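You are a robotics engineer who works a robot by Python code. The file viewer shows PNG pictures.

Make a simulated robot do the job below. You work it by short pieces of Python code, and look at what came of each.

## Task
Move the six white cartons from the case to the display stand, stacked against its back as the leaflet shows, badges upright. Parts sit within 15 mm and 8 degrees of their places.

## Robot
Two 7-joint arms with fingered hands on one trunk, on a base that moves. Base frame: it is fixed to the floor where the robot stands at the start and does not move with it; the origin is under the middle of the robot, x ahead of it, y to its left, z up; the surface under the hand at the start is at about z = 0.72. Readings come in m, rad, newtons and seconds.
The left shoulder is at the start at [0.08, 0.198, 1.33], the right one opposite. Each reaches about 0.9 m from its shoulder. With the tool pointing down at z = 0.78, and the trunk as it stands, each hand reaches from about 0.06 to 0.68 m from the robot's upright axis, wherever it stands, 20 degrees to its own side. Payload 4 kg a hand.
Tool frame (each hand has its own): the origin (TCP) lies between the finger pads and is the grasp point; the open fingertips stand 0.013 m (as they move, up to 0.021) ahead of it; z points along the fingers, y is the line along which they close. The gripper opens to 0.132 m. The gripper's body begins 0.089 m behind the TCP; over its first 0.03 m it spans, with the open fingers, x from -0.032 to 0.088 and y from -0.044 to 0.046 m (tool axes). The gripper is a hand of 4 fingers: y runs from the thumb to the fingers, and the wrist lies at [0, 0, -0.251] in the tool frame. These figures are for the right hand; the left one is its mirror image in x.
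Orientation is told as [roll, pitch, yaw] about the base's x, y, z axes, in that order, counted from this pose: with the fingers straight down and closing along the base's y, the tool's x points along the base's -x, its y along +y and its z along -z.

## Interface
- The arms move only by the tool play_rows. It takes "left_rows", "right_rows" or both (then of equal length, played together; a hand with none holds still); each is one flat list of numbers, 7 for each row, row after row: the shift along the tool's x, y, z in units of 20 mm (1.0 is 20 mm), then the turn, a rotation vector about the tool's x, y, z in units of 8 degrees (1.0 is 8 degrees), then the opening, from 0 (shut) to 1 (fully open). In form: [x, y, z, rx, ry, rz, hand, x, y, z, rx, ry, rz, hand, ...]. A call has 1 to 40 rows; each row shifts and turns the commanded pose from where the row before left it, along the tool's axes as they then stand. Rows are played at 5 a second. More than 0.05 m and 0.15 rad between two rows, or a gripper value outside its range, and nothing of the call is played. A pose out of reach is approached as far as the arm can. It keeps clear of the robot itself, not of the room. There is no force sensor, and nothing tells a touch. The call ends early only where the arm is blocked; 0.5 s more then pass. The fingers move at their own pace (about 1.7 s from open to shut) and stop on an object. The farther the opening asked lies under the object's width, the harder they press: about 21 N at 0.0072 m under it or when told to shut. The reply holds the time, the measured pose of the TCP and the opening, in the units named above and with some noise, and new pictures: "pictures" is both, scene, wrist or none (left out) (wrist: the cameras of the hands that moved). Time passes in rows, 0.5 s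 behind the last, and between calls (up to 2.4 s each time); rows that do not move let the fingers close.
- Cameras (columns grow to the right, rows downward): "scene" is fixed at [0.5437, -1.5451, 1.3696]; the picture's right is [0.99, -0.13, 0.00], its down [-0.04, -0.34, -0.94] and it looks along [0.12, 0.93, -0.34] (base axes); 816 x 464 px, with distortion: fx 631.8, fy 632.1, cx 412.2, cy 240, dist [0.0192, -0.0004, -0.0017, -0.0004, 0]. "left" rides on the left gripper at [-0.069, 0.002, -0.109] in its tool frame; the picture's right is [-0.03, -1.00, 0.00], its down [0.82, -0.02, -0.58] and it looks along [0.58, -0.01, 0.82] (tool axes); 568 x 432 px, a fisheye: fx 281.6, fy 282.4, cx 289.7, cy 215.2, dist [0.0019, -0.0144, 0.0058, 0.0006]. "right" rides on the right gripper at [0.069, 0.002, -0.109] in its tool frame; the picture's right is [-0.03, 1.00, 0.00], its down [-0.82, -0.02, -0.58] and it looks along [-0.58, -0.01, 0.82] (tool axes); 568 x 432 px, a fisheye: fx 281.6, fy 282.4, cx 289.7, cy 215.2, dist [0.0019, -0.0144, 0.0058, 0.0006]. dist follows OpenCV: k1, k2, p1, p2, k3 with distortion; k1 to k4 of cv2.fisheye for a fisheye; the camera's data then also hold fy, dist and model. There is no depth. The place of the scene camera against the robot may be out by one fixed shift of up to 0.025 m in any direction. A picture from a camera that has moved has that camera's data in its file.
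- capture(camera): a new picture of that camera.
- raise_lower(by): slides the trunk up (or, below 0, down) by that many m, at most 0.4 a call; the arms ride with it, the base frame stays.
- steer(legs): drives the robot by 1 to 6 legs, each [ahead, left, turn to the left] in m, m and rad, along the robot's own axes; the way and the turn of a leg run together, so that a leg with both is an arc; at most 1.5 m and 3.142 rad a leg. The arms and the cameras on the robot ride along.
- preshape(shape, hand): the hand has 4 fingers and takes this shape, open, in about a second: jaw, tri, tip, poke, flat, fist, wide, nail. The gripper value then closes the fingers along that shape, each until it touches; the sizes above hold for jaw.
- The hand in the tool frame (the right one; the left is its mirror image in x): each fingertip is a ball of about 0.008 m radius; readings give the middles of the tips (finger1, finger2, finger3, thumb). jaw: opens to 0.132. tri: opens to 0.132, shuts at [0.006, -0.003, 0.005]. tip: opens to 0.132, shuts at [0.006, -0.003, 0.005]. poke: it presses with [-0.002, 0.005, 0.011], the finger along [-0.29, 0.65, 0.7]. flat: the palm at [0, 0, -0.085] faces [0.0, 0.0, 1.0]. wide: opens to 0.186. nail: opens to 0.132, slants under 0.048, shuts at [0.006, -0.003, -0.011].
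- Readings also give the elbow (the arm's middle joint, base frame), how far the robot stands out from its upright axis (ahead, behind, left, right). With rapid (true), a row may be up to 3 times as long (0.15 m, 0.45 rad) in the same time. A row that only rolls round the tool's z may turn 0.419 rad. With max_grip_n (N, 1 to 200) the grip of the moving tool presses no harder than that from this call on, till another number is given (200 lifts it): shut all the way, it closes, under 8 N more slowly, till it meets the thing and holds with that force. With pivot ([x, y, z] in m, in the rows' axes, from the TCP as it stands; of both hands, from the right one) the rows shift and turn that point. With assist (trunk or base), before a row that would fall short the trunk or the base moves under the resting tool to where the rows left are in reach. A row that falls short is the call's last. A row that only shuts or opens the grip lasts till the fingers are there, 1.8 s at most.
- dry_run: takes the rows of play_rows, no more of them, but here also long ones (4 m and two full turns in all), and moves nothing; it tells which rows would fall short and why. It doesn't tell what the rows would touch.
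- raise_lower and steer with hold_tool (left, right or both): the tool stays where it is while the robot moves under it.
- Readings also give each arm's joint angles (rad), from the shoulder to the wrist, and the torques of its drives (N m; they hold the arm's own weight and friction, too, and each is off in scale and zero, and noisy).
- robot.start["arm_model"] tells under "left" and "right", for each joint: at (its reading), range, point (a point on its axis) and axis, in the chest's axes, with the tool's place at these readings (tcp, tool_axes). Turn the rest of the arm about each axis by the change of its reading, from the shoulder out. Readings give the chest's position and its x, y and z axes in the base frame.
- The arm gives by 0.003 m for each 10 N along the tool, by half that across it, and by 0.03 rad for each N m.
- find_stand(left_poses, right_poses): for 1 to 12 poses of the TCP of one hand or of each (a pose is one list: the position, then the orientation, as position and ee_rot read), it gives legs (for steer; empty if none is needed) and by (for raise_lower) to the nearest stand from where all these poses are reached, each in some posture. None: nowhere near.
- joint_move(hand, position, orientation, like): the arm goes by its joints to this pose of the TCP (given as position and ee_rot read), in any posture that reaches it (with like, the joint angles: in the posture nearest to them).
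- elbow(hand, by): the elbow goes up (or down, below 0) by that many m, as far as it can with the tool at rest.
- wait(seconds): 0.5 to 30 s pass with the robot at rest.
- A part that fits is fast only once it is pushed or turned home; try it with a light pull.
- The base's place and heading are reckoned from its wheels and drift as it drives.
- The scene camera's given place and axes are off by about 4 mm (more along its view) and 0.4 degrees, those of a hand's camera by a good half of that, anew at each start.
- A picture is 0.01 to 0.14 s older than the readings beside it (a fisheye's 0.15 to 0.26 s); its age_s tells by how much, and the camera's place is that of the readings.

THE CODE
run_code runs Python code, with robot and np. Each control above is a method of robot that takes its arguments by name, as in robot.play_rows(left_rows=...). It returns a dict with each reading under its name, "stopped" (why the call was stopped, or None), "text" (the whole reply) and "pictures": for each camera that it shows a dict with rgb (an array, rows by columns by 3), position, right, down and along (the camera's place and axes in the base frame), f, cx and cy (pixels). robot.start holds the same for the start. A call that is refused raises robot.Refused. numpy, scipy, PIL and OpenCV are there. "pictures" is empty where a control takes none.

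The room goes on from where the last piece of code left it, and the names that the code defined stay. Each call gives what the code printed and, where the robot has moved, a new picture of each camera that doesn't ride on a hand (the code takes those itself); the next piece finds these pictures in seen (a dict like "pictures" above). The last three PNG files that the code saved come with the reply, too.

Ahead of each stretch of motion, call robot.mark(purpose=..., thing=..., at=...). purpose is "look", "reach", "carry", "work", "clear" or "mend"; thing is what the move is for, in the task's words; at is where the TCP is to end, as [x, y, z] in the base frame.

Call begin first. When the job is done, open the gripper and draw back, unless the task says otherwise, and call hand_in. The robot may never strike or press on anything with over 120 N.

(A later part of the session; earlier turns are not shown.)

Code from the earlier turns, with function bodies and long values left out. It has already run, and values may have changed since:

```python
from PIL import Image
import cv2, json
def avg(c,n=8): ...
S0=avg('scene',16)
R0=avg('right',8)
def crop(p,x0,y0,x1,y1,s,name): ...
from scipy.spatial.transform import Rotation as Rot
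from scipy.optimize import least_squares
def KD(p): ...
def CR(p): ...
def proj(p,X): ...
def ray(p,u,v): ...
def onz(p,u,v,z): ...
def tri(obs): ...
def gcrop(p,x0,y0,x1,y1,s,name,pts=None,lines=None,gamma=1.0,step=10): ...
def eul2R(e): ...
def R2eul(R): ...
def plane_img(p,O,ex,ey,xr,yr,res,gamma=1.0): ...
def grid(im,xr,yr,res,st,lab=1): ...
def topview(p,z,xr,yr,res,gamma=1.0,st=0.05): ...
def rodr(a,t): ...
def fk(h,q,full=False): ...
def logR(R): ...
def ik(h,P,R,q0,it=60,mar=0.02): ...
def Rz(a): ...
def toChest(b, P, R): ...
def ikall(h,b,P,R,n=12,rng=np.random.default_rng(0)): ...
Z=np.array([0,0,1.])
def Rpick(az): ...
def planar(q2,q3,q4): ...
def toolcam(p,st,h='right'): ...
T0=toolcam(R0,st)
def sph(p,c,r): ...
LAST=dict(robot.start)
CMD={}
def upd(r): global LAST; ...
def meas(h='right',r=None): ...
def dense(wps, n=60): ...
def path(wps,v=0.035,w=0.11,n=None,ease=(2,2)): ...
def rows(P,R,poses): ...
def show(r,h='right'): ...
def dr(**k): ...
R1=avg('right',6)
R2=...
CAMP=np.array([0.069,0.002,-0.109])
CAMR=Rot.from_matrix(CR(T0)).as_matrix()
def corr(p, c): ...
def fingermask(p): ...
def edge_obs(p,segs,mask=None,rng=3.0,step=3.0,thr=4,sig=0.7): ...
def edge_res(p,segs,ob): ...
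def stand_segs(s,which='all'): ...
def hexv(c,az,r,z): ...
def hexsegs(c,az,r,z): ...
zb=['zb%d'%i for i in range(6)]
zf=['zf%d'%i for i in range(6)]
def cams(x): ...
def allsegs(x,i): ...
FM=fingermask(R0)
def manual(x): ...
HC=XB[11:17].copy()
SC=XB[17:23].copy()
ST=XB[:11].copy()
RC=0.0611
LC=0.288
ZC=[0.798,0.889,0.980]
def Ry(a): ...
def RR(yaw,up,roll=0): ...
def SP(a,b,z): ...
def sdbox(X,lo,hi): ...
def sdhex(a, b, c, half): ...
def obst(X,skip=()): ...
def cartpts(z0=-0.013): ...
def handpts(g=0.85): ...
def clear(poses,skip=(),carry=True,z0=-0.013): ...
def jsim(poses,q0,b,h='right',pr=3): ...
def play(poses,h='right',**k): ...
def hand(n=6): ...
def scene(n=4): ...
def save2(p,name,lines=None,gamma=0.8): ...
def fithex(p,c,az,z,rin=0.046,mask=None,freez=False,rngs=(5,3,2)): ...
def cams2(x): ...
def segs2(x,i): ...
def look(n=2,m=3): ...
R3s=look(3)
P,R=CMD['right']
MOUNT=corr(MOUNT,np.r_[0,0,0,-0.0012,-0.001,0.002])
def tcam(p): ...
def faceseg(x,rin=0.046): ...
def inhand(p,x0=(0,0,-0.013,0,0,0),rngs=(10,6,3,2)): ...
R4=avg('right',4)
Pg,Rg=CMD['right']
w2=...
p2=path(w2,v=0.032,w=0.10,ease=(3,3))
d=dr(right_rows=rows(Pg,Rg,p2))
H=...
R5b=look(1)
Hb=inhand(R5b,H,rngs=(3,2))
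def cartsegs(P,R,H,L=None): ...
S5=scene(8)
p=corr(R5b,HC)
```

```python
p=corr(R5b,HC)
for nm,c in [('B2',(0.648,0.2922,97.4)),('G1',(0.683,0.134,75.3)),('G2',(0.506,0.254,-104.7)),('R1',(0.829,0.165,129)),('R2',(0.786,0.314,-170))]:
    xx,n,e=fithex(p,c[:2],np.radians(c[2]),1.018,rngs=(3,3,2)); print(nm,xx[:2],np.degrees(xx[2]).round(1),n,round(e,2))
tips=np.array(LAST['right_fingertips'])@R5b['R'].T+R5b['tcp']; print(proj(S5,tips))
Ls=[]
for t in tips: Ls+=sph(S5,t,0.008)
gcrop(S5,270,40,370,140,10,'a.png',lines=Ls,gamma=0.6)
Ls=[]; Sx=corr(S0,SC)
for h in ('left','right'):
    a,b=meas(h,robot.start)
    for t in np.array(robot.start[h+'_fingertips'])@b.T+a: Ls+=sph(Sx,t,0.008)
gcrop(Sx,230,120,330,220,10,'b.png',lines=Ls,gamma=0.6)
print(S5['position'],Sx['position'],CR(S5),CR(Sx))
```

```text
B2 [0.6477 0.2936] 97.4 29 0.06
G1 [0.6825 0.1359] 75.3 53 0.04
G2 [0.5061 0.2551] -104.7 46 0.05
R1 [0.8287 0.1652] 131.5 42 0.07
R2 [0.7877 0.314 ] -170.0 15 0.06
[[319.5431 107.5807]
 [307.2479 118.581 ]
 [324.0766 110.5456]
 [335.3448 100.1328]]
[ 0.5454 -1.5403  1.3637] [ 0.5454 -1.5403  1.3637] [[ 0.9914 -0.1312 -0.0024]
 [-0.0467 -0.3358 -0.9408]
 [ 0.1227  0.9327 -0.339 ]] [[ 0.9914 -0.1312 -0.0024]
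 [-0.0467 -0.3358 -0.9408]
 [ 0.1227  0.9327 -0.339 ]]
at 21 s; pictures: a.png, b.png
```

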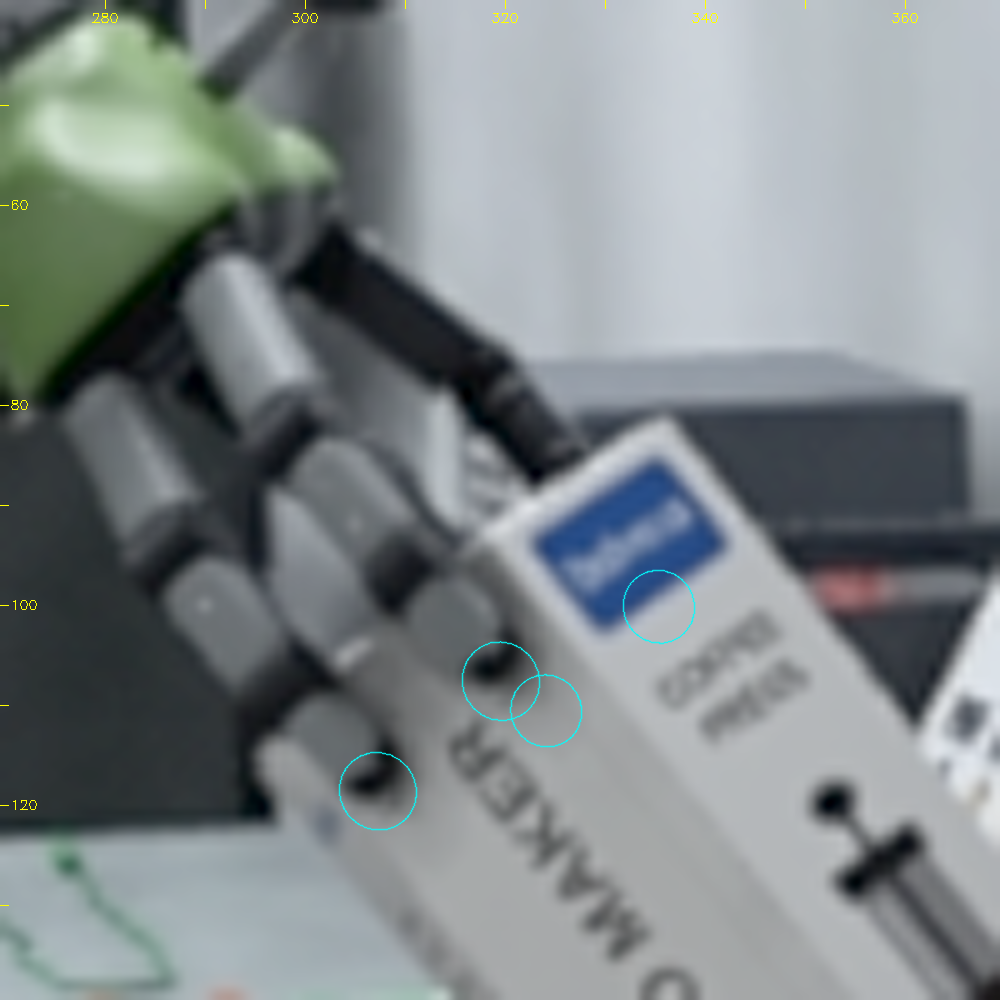

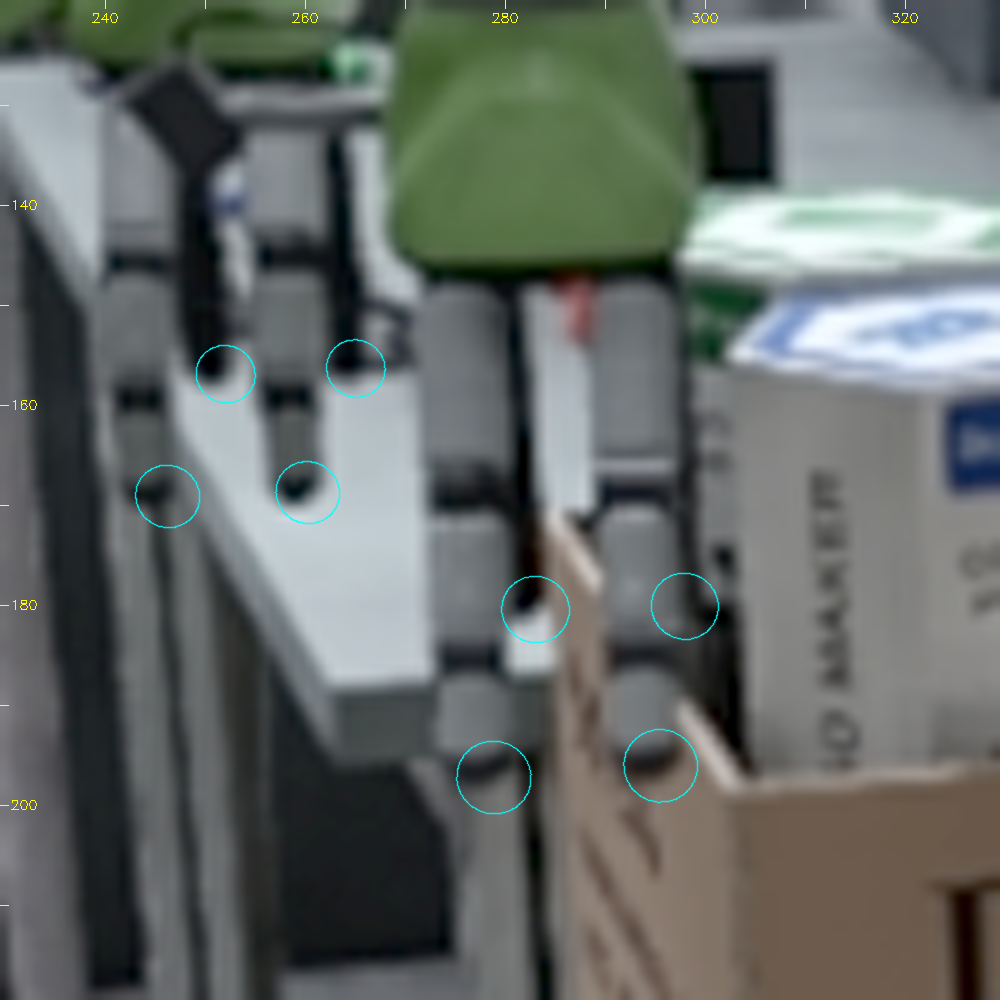

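```python
def nomcam(p,P,R):  # camera from a given TCP pose and the nominal mount
    q=dict(p); q['position']=P+R@CAMP; q['right'],q['down'],q['along']=CAMR@R.T; return q
def blend(p,P,R,Pc,Rc):
    # mean of the camera's own reading, the TCP reading and the commanded pose
    qs=[p,nomcam(p,P,R),nomcam(p,Pc,Rc)]; q=dict(p); q['position']=np.mean([a['position'] for a in qs],0)
    q['right'],q['down'],q['along']=Rot.from_matrix([CR(a) for a in qs[:2]]).mean().as_matrix(); return q
print([ (v['position']-a-b@CAMP).round(4) for v,(a,b) in [(R0,meas('right',robot.start)),(R3s,(R3s['tcp'],R3s['R'])),(R5b,(R5b['tcp'],R5b['R']))]],R1['position'],R2['position'],R2['position']-np.array([0.5264,0.0968,1.0902])-eul2R([-0.005,0,-0.715])@CAMP)
HV=[R0,R1,R2,R3s,R5b]
vs=[zb+zf+['roL','riL','bdL','bdR'],zb+zf+['roL','riL','bdL','bdR'],zb[:5]+['bdL','bdR'],[],[]]
vh=[['B1'],['B1','B2'],['B1','B2','G1','G2','R2'],['B1','B2','G1','G2'],['B2','G1','G2','R1','R2']]
names=['B1','B2','G1','G2','R1','R2']
init=np.array([[0.5355,0.1045,-40.65],[0.6475,0.293,97.4],[0.6825,0.135,75.3],[0.506,0.2545,-104.7],[0.8287,0.1652,131.5],[0.7877,0.314,-170]]); init[:,2]=np.radians(init[:,2])
NV=len(HV)
x=np.r_[ST,HC,SC,1.018,0.046,init.ravel(),np.zeros(6*NV)]
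def cams2(x): return [corr(corr(HV[i],x[11:17]),x[43+6*i:49+6*i]) for i in range(NV)]
def cx(x,nm): return x[25+3*names.index(nm):][:3]
def segs2(x,i):
    S=stand_segs(x[:11],vs[i])
    for nm in vh[i]:
        c=cx(x,nm); S=S+hexsegs(c[:2],c[2],x[24],x[23])
    return S
cs=cams2(x); OB=[]
for i in range(NV):
    S=stand_segs(x[:11],vs[i])
    for nm in vh[i]:
        c=cx(x,nm)
        if i>=2:
            xx,_,_=fithex(cs[i],c[:2],c[2],1.018,freez=(nm=='B1'),rngs=(8,5,3,2) if i==3 else (3,2)); S=S+hexsegs(xx[:2],xx[2],0.046,xx[3] if nm=='B1' else 1.018)
        else: S=S+hexsegs(c[:2],c[2],0.046,1.018)
    OB.append(edge_obs(cs[i],S,FM,rng=2.0))
tipsW=[]; 
for h,idx in (('right',[2,3]),('left',[2,3,0,1])):
    a,b=meas(h,robot.start); T=np.array(robot.start[h+'_fingertips'])@b.T+a; tipsW+=[T[i] for i in idx]
tipsW=np.array(tipsW+[tips[0],tips[1]]); pj=proj(Sx,tipsW); print(pj.round(1))
tipsUV=pj+np.array([[-1.7,-2.7],[-2,-3.1],[-2.2,-2.3],[-1.7,-2.2],[-1.2,-1.8],[-2,-2],[-1.5,-3.2],[-1.5,-3]])
def manual2(x):
    S=stand_segs(x[:11]); cs=cams2(x); sc=corr(S0,x[17:23]); c=cx(x,'B1'); hb=hexv(c[:2],c[2],x[24]/0.753,x[23]); c=cx(x,'G1'); hg=hexv(c[:2],c[2],x[24]/0.753,x[23])
    L=[(cs[0],S['roL'][0],(328.5,211.5)),(cs[0],S['roL'][1],(347.7,318)),(cs[0],S['rfL'][0],(322,185)),(cs[1],S['roL'][0],(321.5,177.5)),(cs[1],S['roL'][1],(342,281.5)),(cs[1],S['rfL'][0],(317.3,160.5)),
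       (cs[2],S['roR'][0],(177,289)),(cs[2],S['roR'][1],(265,328)),(cs[2],S['roL'][1],(359,246.5)),
       (sc,S['roL'][0],(350.5,251.5)),(sc,S['roR'][0],(394.5,309)),(sc,S['rfR'][0],(395.5,341.5)),(sc,S['rg4'][0],(364.5,281)),(sc,S['rg2'][0],(378,301)),(sc,S['rg4'][1],(461,267)),(sc,S['rg2'][1],(480,283.5)),
       (sc,S['top'][1],(445.5,108)),(sc,S['top'][0],(514,131.5)),(sc,hb[0],(343.5,156.5)),(sc,hb[5],(321.5,158.5)),(sc,hb[4],(302.5,155.5)),(sc,hb[1],(347,151)),(sc,hg[2],(358,151.3)),(sc,hg[3],(375.5,153.7)),(sc,hg[4],(399,152.3))]
    return np.vstack([[proj(p,X)[0]-uv+0.5 for p,X,uv in L],proj(sc,tipsW)-tipsUV])
def f(x):
    cs=cams2(x); r=[edge_res(cs[i],segs2(x,i),OB[i]) for i in range(NV)]
    r=np.concatenate(r); r=np.sign(r)*np.sqrt(2*0.09*(np.sqrt(1+(r/0.3)**2)-1))
    pri=np.r_[x[11:14]/np.array([0.002,0.002,0.004]),x[14:17]/0.004,x[17:20]/0.015,x[20:23]/0.007,(x[43:].reshape(NV,6)/np.array([1e-3]*3+[2e-3]*3)).ravel()]
    return np.r_[r/0.4,pri,manual2(x).ravel()/0.6]
sol=least_squares(f,x,x_scale=0.001); y=sol.x; cs=cams2(y); sd=np.sqrt(np.diag(np.linalg.inv(sol.jac.T@sol.jac)))
print([(len(OB[i]),np.median(abs(edge_res(cs[i],segs2(y,i),OB[i]))).round(2)) for i in range(NV)])
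print('stand',y[:11],np.degrees(y[2]),sd[:4]); print('hand',y[11:17],'tool axes',CAMR.T@y[11:14],sd[11:17]); print('scene',y[17:23]); print(y[43:].reshape(NV,6)); print(y[23:25],y[25:43].reshape(6,3)); print(manual2(y).round(1).T)
```

```text
[array([-0.0008, -0.0023,  0.0014]), array([-0.001 , -0.0005,  0.0003]), array([-0.0007, -0.0008,  0.001 ])] [ 0.3794 -0.1006  1.1921] [0.4764 0.142  1.2009] [ 0.0004 -0.002   0.0017]
[[295.5 196. ]
 [278.9 197.2]
 [246.2 169.1]
 [260.2 168.7]
 [265.  156.3]
 [252.  156.9]
 [319.5 107.6]
 [307.2 118.6]]
[(207, np.float64(0.09)), (217, np.float64(0.09)), (296, np.float64(0.06)), (265, np.float64(0.06)), (185, np.float64(0.08))]
stand [ 0.8683 -0.1697  0.2208  0.7632  0.1088  0.2497  0.7944  0.0108  0.7219  0.0311  1.1376] 12.648440057618528 [0.0013 0.0011 0.0022 0.0013]
hand [ 0.001  -0.002   0.0028 -0.0015  0.0005 -0.0002] tool axes [0.     0.001  0.0034] [0.0005 0.0006 0.0009 0.001  0.0013 0.0019]
scene [0.0006 0.0128 0.0088 0.0028 0.0039 0.0032]
[[-0.0004  0.0007  0.0008  0.0009 -0.0012 -0.0008]
 [-0.0002 -0.0006  0.0005  0.0008 -0.0005  0.0014]
 [ 0.0007 -0.0013  0.0004 -0.0004 -0.0006 -0.0002]
 [-0.0001  0.0004 -0.0016 -0.0007  0.0025  0.0005]
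 [ 0.0003  0.0002  0.0001 -0.0009 -0.     -0.0009]]
[1.0135 0.046 ] [[ 0.5359  0.1054 -0.7091]
 [ 0.6483  0.2936  1.701 ]
 [ 0.6834  0.135   1.3142]
 [ 0.506   0.2547 -1.8275]
 [ 0.8299  0.1646  2.2953]
 [ 0.7888  0.314  -2.9637]]
[[ 0.1  0.8  1.2  0.5  0.5  0.7 -0.2  0.4  0.1 -0.3  0.6  0.  -0.6 -0.3 -0.2  0.2 -1.2 -0.2  0.1 -0.7  0.1  0.1  0.9  1.1 -0.5  0.1  0.4  0.5  0.  -0.5  0.3 -0.  -0.1]
 [ 0.8 -0.1  0.   1.   0.  -0.6  0.1 -1.2 -0.1  0.7  0.5 -0.1  0.5 -1.1  0.4  0.4  0.1 -0.1 -0.8 -0.4 -0.2 -0.1 -0.3  0.2 -0.3 -0.   0.4  0.1  0.  -0.1  0.1  0.1 -0. ]]
at 21 s; pictures: none, as the robot has not moved
```

```python
YB=y.copy(); HC=y[11:17].copy(); SC=y[17:23].copy(); ST=y[:11].copy()
TH=ST[2]; U=np.array([np.cos(TH),np.sin(TH),0]); V=np.array([-np.sin(TH),np.cos(TH),0]); O=np.array([ST[0],ST[1],0]); THD=np.degrees(TH)
PIT=0.1086; ZTOP=1.0135; ZC=[0.7932,0.8840,0.9748]; CASE=(0.458,0.317,0.921); CASE0=np.array([0.4755,0.009,0])
CART={nm:[*cx(y,nm)[:2],np.degrees(cx(y,nm)[2])] for nm in names}; CART.pop('B1')
MOUNT=dict(T0); MOUNT['position']=CAMP.copy(); MOUNT['right'],MOUNT['down'],MOUNT['along']=CAMR; MOUNT=corr(MOUNT,HC); print(MOUNT['position'])
H=inhand(R5b,H+[0,0,0.0034,0,0,0],rngs=(3,2))
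gcrop(corr(avg('scene',4),SC),270,40,450,240,6,'a.png',lines=cartsegs(R5b['tcp'],R5b['R'],H),gamma=0.8)
P,R=CMD['right']
w3=[(P,R,0),(np.array([0.525,-0.20,1.04]),RR(-6,78),0),(SP(-0.312,0,0.93),RR(THD,95),0)]
p3=path(w3,v=0.028,w=0.08,ease=(3,3)); print(len(p3),clear(p3))
qs=jsim(p3,LAST['right_joint angles'],(0.002,0.001,0,1.424),pr=2)
print(dr(right_rows=rows(P,R,p3)))
_=jsim([(SP(-0.312,0,0.84),RR(THD,95),0),(SP(-0.28,0,0.793),RR(THD,91),0),(SP(-0.34,0,0.80),RR(THD,91),0)],qs[-1],(0.002,0.001,0,1.334),pr=1)
```

```text
[ 0.069   0.003  -0.1056]
in hand: pos [ 0.001   0.0003 -0.0091] rot deg [ 0.19 -4.31 -0.14] 150 0.1
17 {'c:board': (0.0327, 16)}
0 [ 0.53  -0.132  1.168] [-0.39 -0.59  1.35  1.49  2.03  1.99 -1.7 ] dq0.05 
2 [ 0.528 -0.142  1.152] [-0.38 -0.65  1.22  1.63  2.1   1.78 -1.58] dq0.13 
4 [ 0.526 -0.159  1.125] [-0.35 -0.73  1.01  1.78  2.21  1.42 -1.4 ] dq0.19 
6 [ 0.525 -0.175  1.093] [-0.29 -0.77  0.81  1.84  2.28  1.01 -1.2 ] dq0.21 
8 [ 0.525 -0.192  1.057] [-0.18 -0.74  0.61  1.8   2.31  0.56 -1.  ] dq0.23 
10 [ 0.528 -0.209  1.017] [-0.01 -0.59  0.32  1.75  2.24  0.09 -0.72] dq0.24 
12 [ 0.541 -0.223  0.978] [ 0.19 -0.37  0.09  1.6   2.38 -0.39 -0.65] dq0.24 
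14 [ 0.557 -0.234  0.944] [ 0.34 -0.17 -0.    1.32  2.47 -0.8  -0.58] dq0.18 
16 [ 0.564 -0.238  0.93 ] [ 0.38 -0.07 -0.04  1.18  2.52 -0.96 -0.57] dq0.05 
ok
0 [ 0.564 -0.238  0.84 ] [ 0.38 -0.07 -0.04  1.18  2.52 -0.96 -0.57] dq0.00 
1 [ 0.595 -0.231  0.793] [ 0.32  0.13 -0.12  0.91  2.63 -0.97 -0.72] dq0.27 
2 [ 0.537 -0.244  0.8  ] [ 0.45 -0.06 -0.08  1.13  2.47 -1.02 -0.56] dq0.21
at 21 s; pictures: scene, a.png
```

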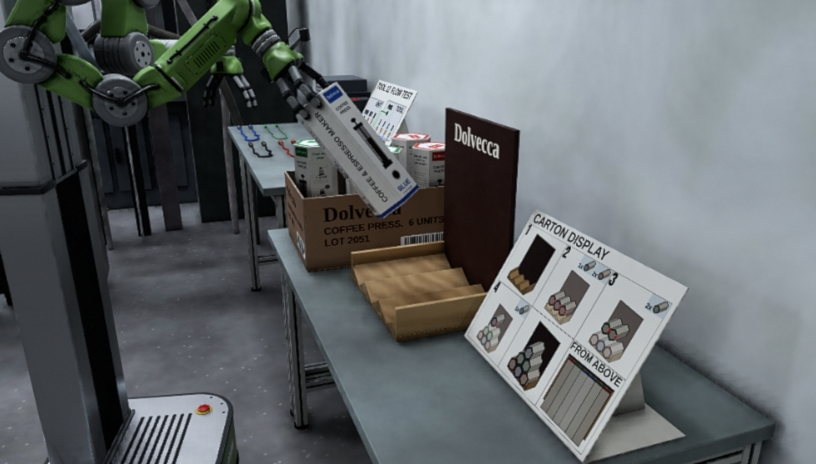

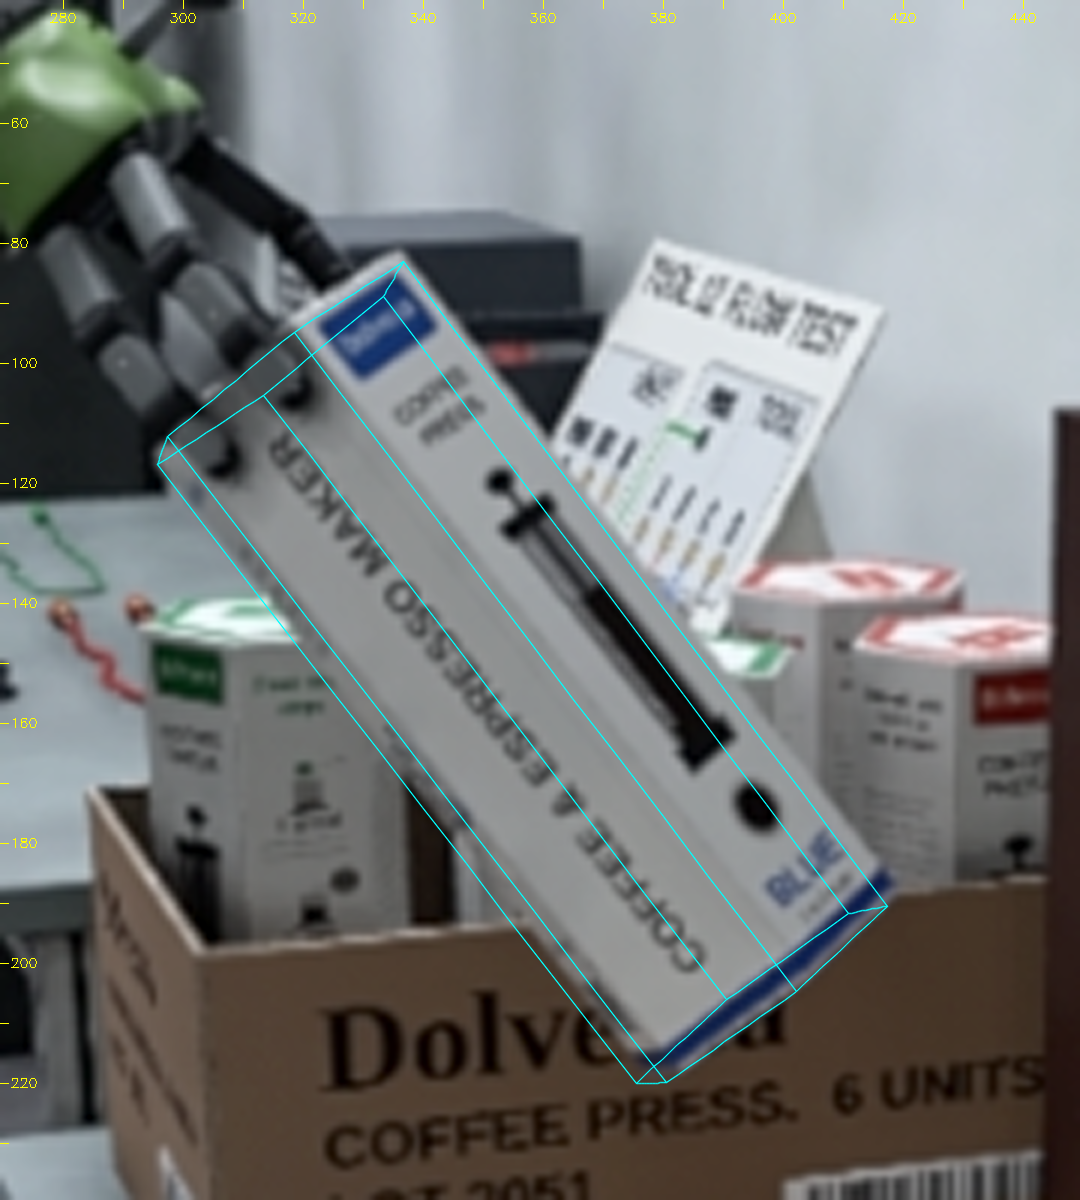

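```python
r=play(p3)
if not r['stopped']:
    R6a=avg('right',2); H=inhand(R6a,H+[0,0,0,0,-0.03,0])
    if abs(np.degrees(H[4]))<9:
        r=upd(robot.raise_lower(by=-0.09)); CMD['right']=(CMD['right'][0]-0.09*Z,CMD['right'][1]); CMD['left']=(CMD['left'][0]-0.09*Z,CMD['left'][1]); show(r)
    R6=look(1); H=inhand(R6,H); print(R6['tcp']-CMD['right'][0])
    p=corr(R6,HC); save2(p,'a.png',list(stand_segs(ST).values())+cartsegs(R6['tcp'],R6['R'],H))
    gcrop(scene(),240,170,530,350,4,'b.png',lines=cartsegs(R6['tcp'],R6['R'],H),gamma=0.8)
```

```text
stopped None t 25.1 pos [0.5614, -0.2413, 0.9293] rot [3.073, 1.487, 0.151] w 0.1019
  q [0.394, -0.12, 0.054, 1.134, 2.513, -0.974, -0.565] tq [-1.06, 8.81, 9.36, 9.38, 1.62, -1.31, 0.09]
  base [0.0015, 0.0004, -0.005] chest [0.0026, 0.0009, 1.425] trunk [-0.831, 0.009]
  err [-0.0024 -0.0033 -0.0007] [-0.37  0.13 -0.08] tips [[0.0181, 0.0571, 0.0073], [-0.0174, 0.0565, 0.006], [-0.0185, -0.0564, 0.006], [0.0173, -0.0587, 0.0064]]
in hand: pos [ 0.0029  0.0004 -0.0085] rot deg [  0.51 -11.52  -0.34] 150 0.12
in hand: pos [ 0.0029  0.0004 -0.0085] rot deg [  0.5  -11.54  -0.35] 150 0.11
[-0.0021 -0.003  -0.0002]
at 26 s; pictures: scene, a.png, b.png
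```

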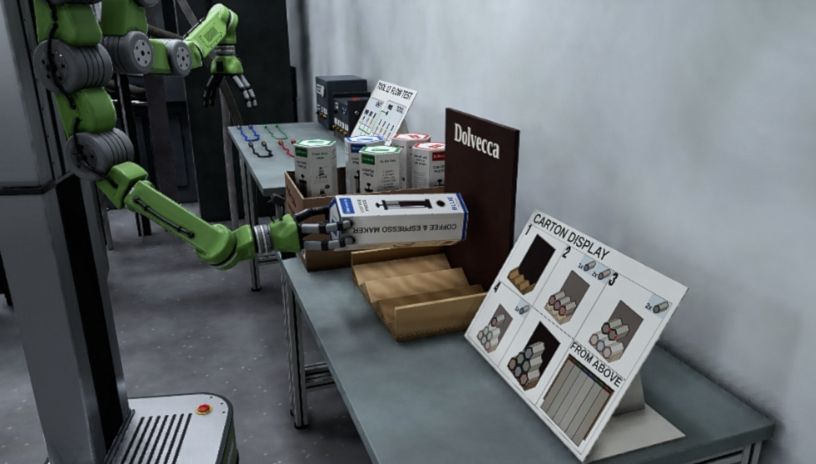

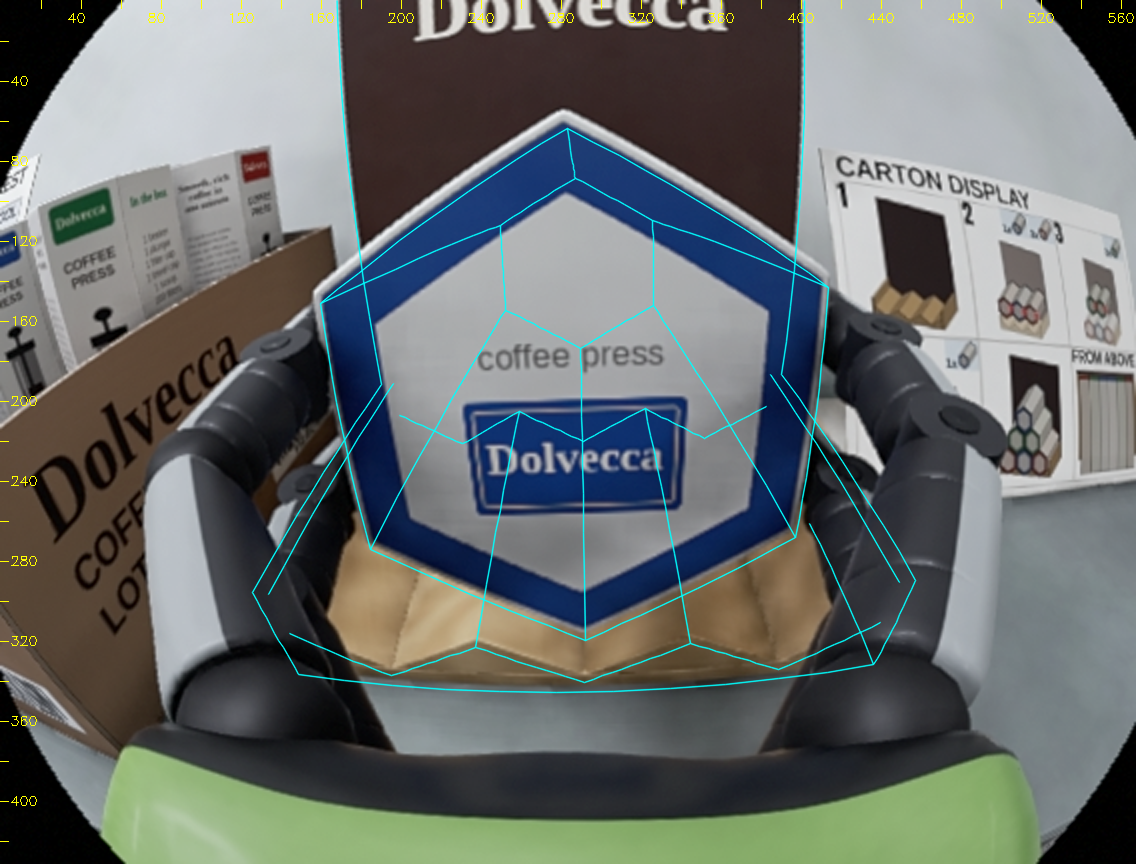

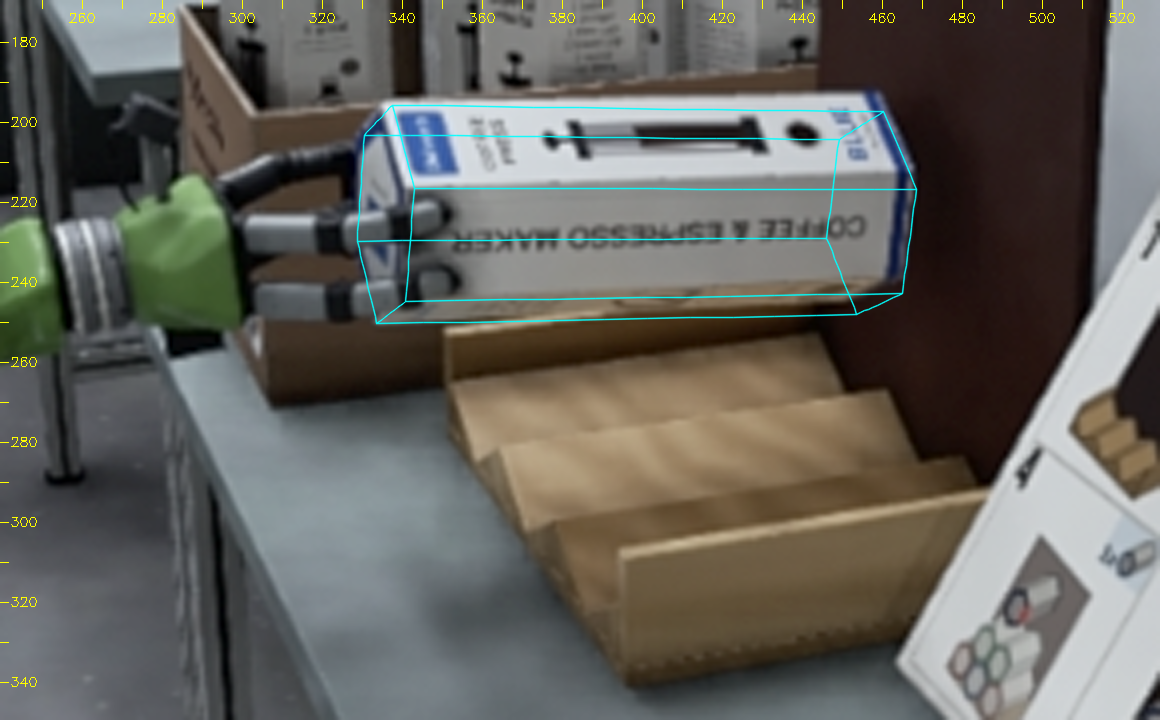

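```python
def posecam(p,P,R):
    q=dict(p); q['position']=P+R@MOUNT['position']; q['right'],q['down'],q['along']=CR(MOUNT)@R.T; return q
def cartmask(H,grow=7):
    m=FM.copy()
    pts=np.vstack([np.linspace(a,b,8) for a,b in cartsegs(np.zeros(3),np.eye(3),H)])
    mm=np.zeros_like(m); cv2.fillConvexPoly(mm,cv2.convexHull(proj(MOUNT,pts).astype(np.int32)),1)
    return m|cv2.dilate(mm,np.ones((2*grow+1,)*2,np.uint8))
def localize(p,P,R,segs,mask,rngs=(7,4,2.5,2),sp=0.006,sr=(0.003,0.003,0.004),thr=4,x0=None,verbose=True):
    x=np.zeros(6) if x0 is None else np.array(x0,float)
    pc=lambda x:posecam(p,P+x[:3],Rot.from_rotvec(x[3:]).as_matrix()@R)
    for rg in rngs:
        ob=edge_obs(pc(x),segs,mask,rng=rg,thr=thr)
        def f(x):
            r=edge_res(pc(x),segs,ob); r=np.sign(r)*np.sqrt(2*0.09*(np.sqrt(1+(r/0.3)**2)-1))
            return np.r_[r/0.5,x[:3]/sp,x[3:]/np.array(sr)]
        s=least_squares(f,x,x_scale=0.001); x=s.x
    sd=np.sqrt(np.diag(np.linalg.inv(s.jac.T@s.jac)))
    if verbose: print('loc: d(u,v,z) mm',(1000*np.array([x[:3]@U,x[:3]@V,x[2]])).round(1),'rot deg',np.degrees(x[3:]).round(2),'sd mm',(1000*sd[:3]).round(1),'n',len(ob),'res',np.median(abs(edge_res(pc(x),segs,ob))).round(2))
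    return x,pc(x),ob
def board_hi(z0=0.93):
    S=stand_segs(ST); out=[]
    for k in('bdL','bdR'):
        A,B=S[k]; out+=[(np.array([A[0],A[1],z0]),np.array([A[0],A[1],(z0+B[2])/2])),(np.array([A[0],A[1],(z0+B[2])/2]),B)]
    return out
def showloc(pc,segs,ob,name,extra=[],box=(0,0,568,432),s=2):
    q=dict(pc); q['rgb']=pc['rgb'].copy()
    for o in ob: q['rgb'][int(round(o[3])),int(round(o[2]))]=(255,0,0)
    gcrop(q,*box,s,name,lines=list(segs)+extra,gamma=0.8,step=20)
segs=stand_segs(ST,zf+['fb'])+board_hi()
Pc,Rc=CMD['right']
xl,pc,ob=localize(R6,Pc,Rc,segs,cartmask(H)); print('reading - cmd',(R6['tcp']-Pc)@np.stack([U,V,Z],1)*1000)
showloc(pc,segs,ob,'a.png',box=(140,0,440,380),s=3)
```

```text
loc: d(u,v,z) mm [-7.4 -1.6  1. ] rot deg [ 0.11 -0.17 -0.06] sd mm [0.3 0.4 0.7] n 152 res 0.07
reading - cmd [-2.7304 -2.4602 -0.2   ]
at 26 s; pictures: a.png
```

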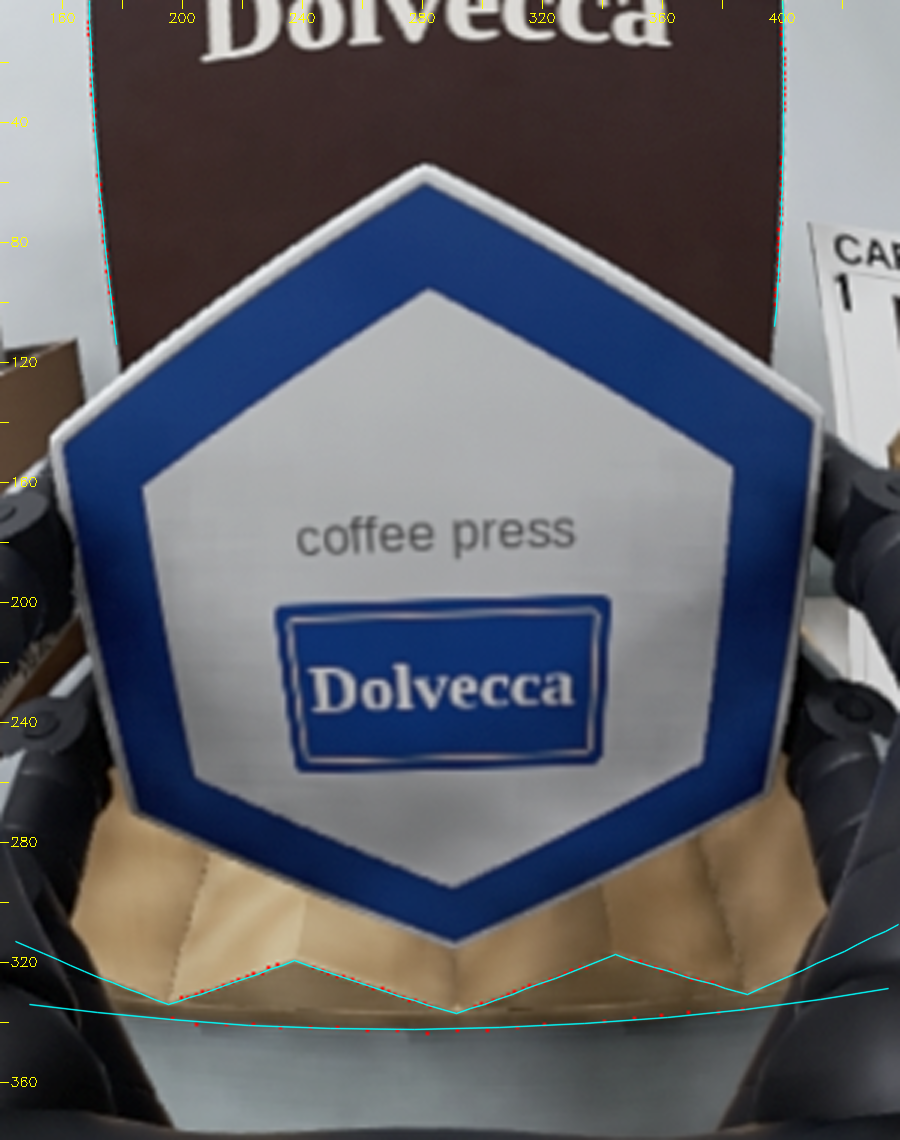

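```python
def trunk(by):
    r=upd(robot.raise_lower(by=by))
    for h in CMD: CMD[h]=(CMD[h][0]+by*Z,CMD[h][1])
    show(r); return r
trunk(-0.09)
P,R=CMD['right']; bq=0.002; yw=THD-0.35
w4=[(P,R,0),(SP(-0.288,bq,0.820),RR(yw,95),0),(SP(-0.285,bq,0.7965),RR(yw,92.5),0),(SP(-0.273,bq,0.7940),RR(yw,92),0)]
p4=path(w4,v=0.010,w=0.03,ease=(1,2)); print(len(p4),dr(right_rows=rows(P,R,p4)))
r=play(p4)
R7=look(1); H=inhand(R7,[0.001,0,-0.009,0,-0.05,0],rngs=(14,8,4,2))
xl,pc,ob=localize(R7,*CMD['right'],board_hi(0.86),cartmask(H),sp=0.004)
showloc(pc,board_hi(0.86),ob,'a.png',extra=hexsegs((0,0),0,0.01,0)[:0])
def slotsegs(a,b,z):
    return cartsegs(SP(a-LC,b,z),RR(THD,90),np.zeros(6))
gcrop(scene(),240,190,530,350,4,'b.png',lines=slotsegs(0,0,ZC[0]),gamma=0.8)
```

```text
stopped None t 27.2 pos [0.5609, -0.2428, 0.8405] rot [-3.114, 1.484, 0.248] w 0.1016
  q [0.394, -0.108, 0.033, 1.143, 2.515, -0.976, -0.56] tq [-0.51, 9.08, 9.61, 9.46, 1.77, -1.33, 0.0]
  base [0.0015, 0.0004, -0.005] chest [0.0019, 0.0014, 1.3338] trunk [-0.741, 0.099]
9 ok
stopped None t 29.2 pos [0.5973, -0.2295, 0.796] rot [3.132, 1.502, 0.206] w 0.1025
  q [0.305, 0.159, -0.087, 0.801, 2.744, -1.058, -0.78] tq [-0.29, 8.01, 7.28, 6.22, 0.34, -0.25, 0.07]
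  base [0.0015, 0.0004, -0.005] chest [0.0013, 0.0006, 1.3348] trunk [-0.741, 0.099]
  err [-0.0041 -0.002   0.002 ] [ 0.38 -1.9   0.05] tips [[0.0188, 0.0573, 0.0062], [-0.0174, 0.0565, 0.006], [-0.0176, -0.0564, 0.0068], [0.0173, -0.0587, 0.0064]]
in hand: pos [ 0.0012  0.0003 -0.0087] rot deg [ 0.24 -6.19 -0.2 ] 150 0.12
loc: d(u,v,z) mm [-12.6  -0.8   0. ] rot deg [ 0.   -0.11 -0.02] sd mm [0.6 1.4 4. ] n 32 res 0.18
at 30 s; pictures: scene, a.png, b.png
```

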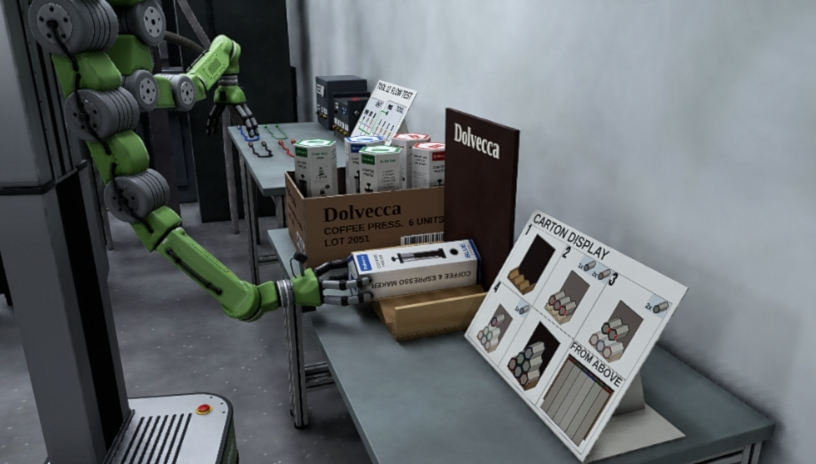

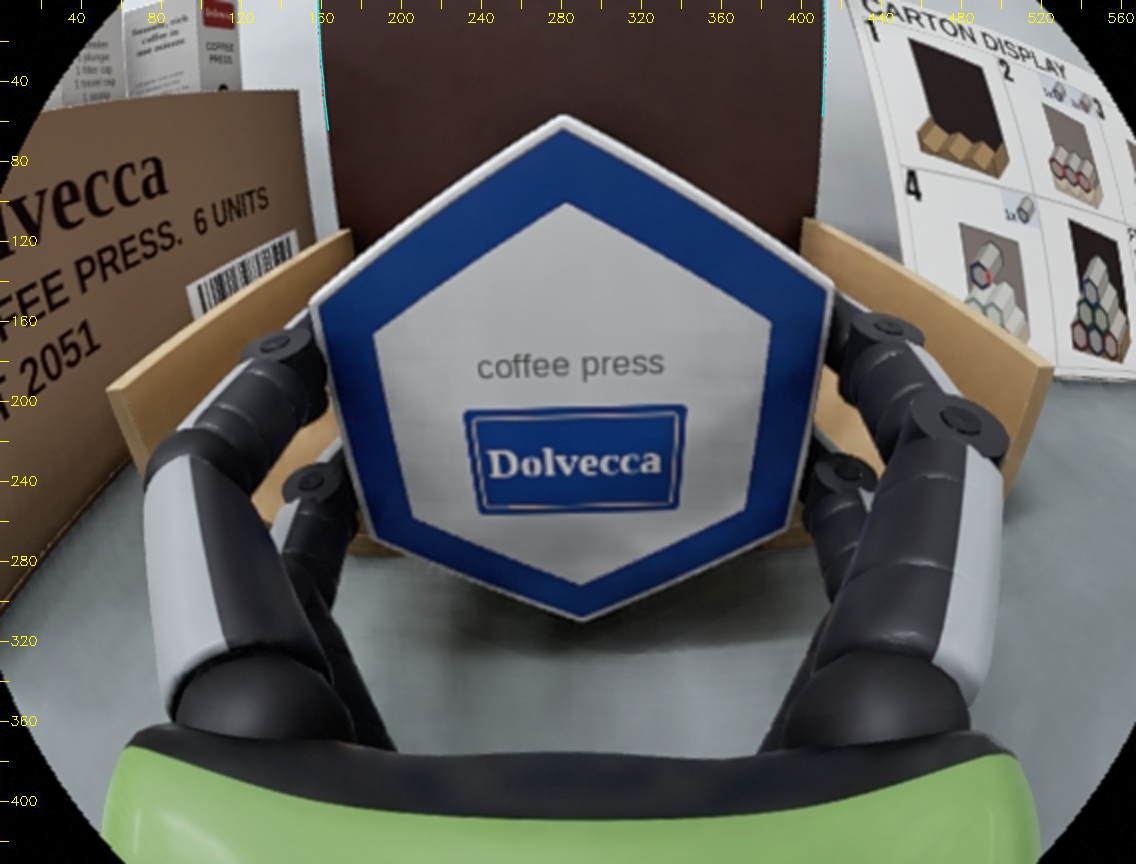

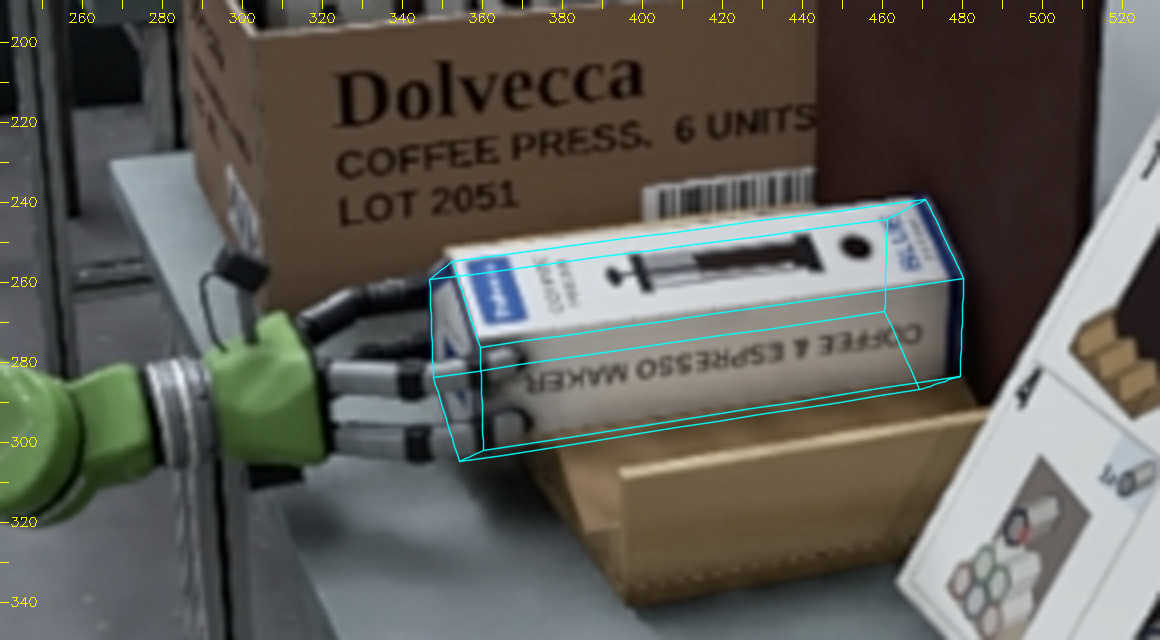

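```python
def rail_segs():
    S=stand_segs(ST); return [S[k] for k in('roL','roR','rfL','rfR')]
def face_in_stand(P,R,H):
    c=P+R@H[:3]; Rm=R@Rot.from_rotvec(H[3:6]).as_matrix(); e=c+Rm[:,2]*LC
    f=lambda X:np.array([(X-O)@U,(X-O)@V,X[2]]).round(4)
    print('face',f(c),'far end',f(e),'roll deg',np.degrees(Rm[:,0]@V).round(2))
segs=rail_segs()+board_hi(0.80)+stand_segs(ST,['fb'])
xl,pc,ob=localize(R7,R7['tcp'],R7['R'],segs,cartmask(H),sp=0.005,rngs=(5,3,2))
face_in_stand(R7['tcp']+xl[:3],Rot.from_rotvec(xl[3:]).as_matrix()@R7['R'],H+[0,0,0,0,0.017,0])
face_in_stand(R7['tcp'],R7['R'],H+[0,0,0,0,0.017,0])
showloc(pc,segs,ob,'a.png')
gcrop(scene(8),430,220,500,300,12,'b.png',gamma=0.5)
```

```text
loc: d(u,v,z) mm [-3.2 -0.2 -0.4] rot deg [ 0.03 -0.13 -0.03] sd mm [0.2 0.6 0.2] n 117 res 0.22
face [-0.2894  0.0005  0.7961] far end [-0.0015 -0.      0.7903] roll deg 0.27
face [-0.2862  0.0007  0.7965] far end [0.0017 0.0004 0.7901] roll deg 0.27
at 30 s; pictures: a.png, b.png
```

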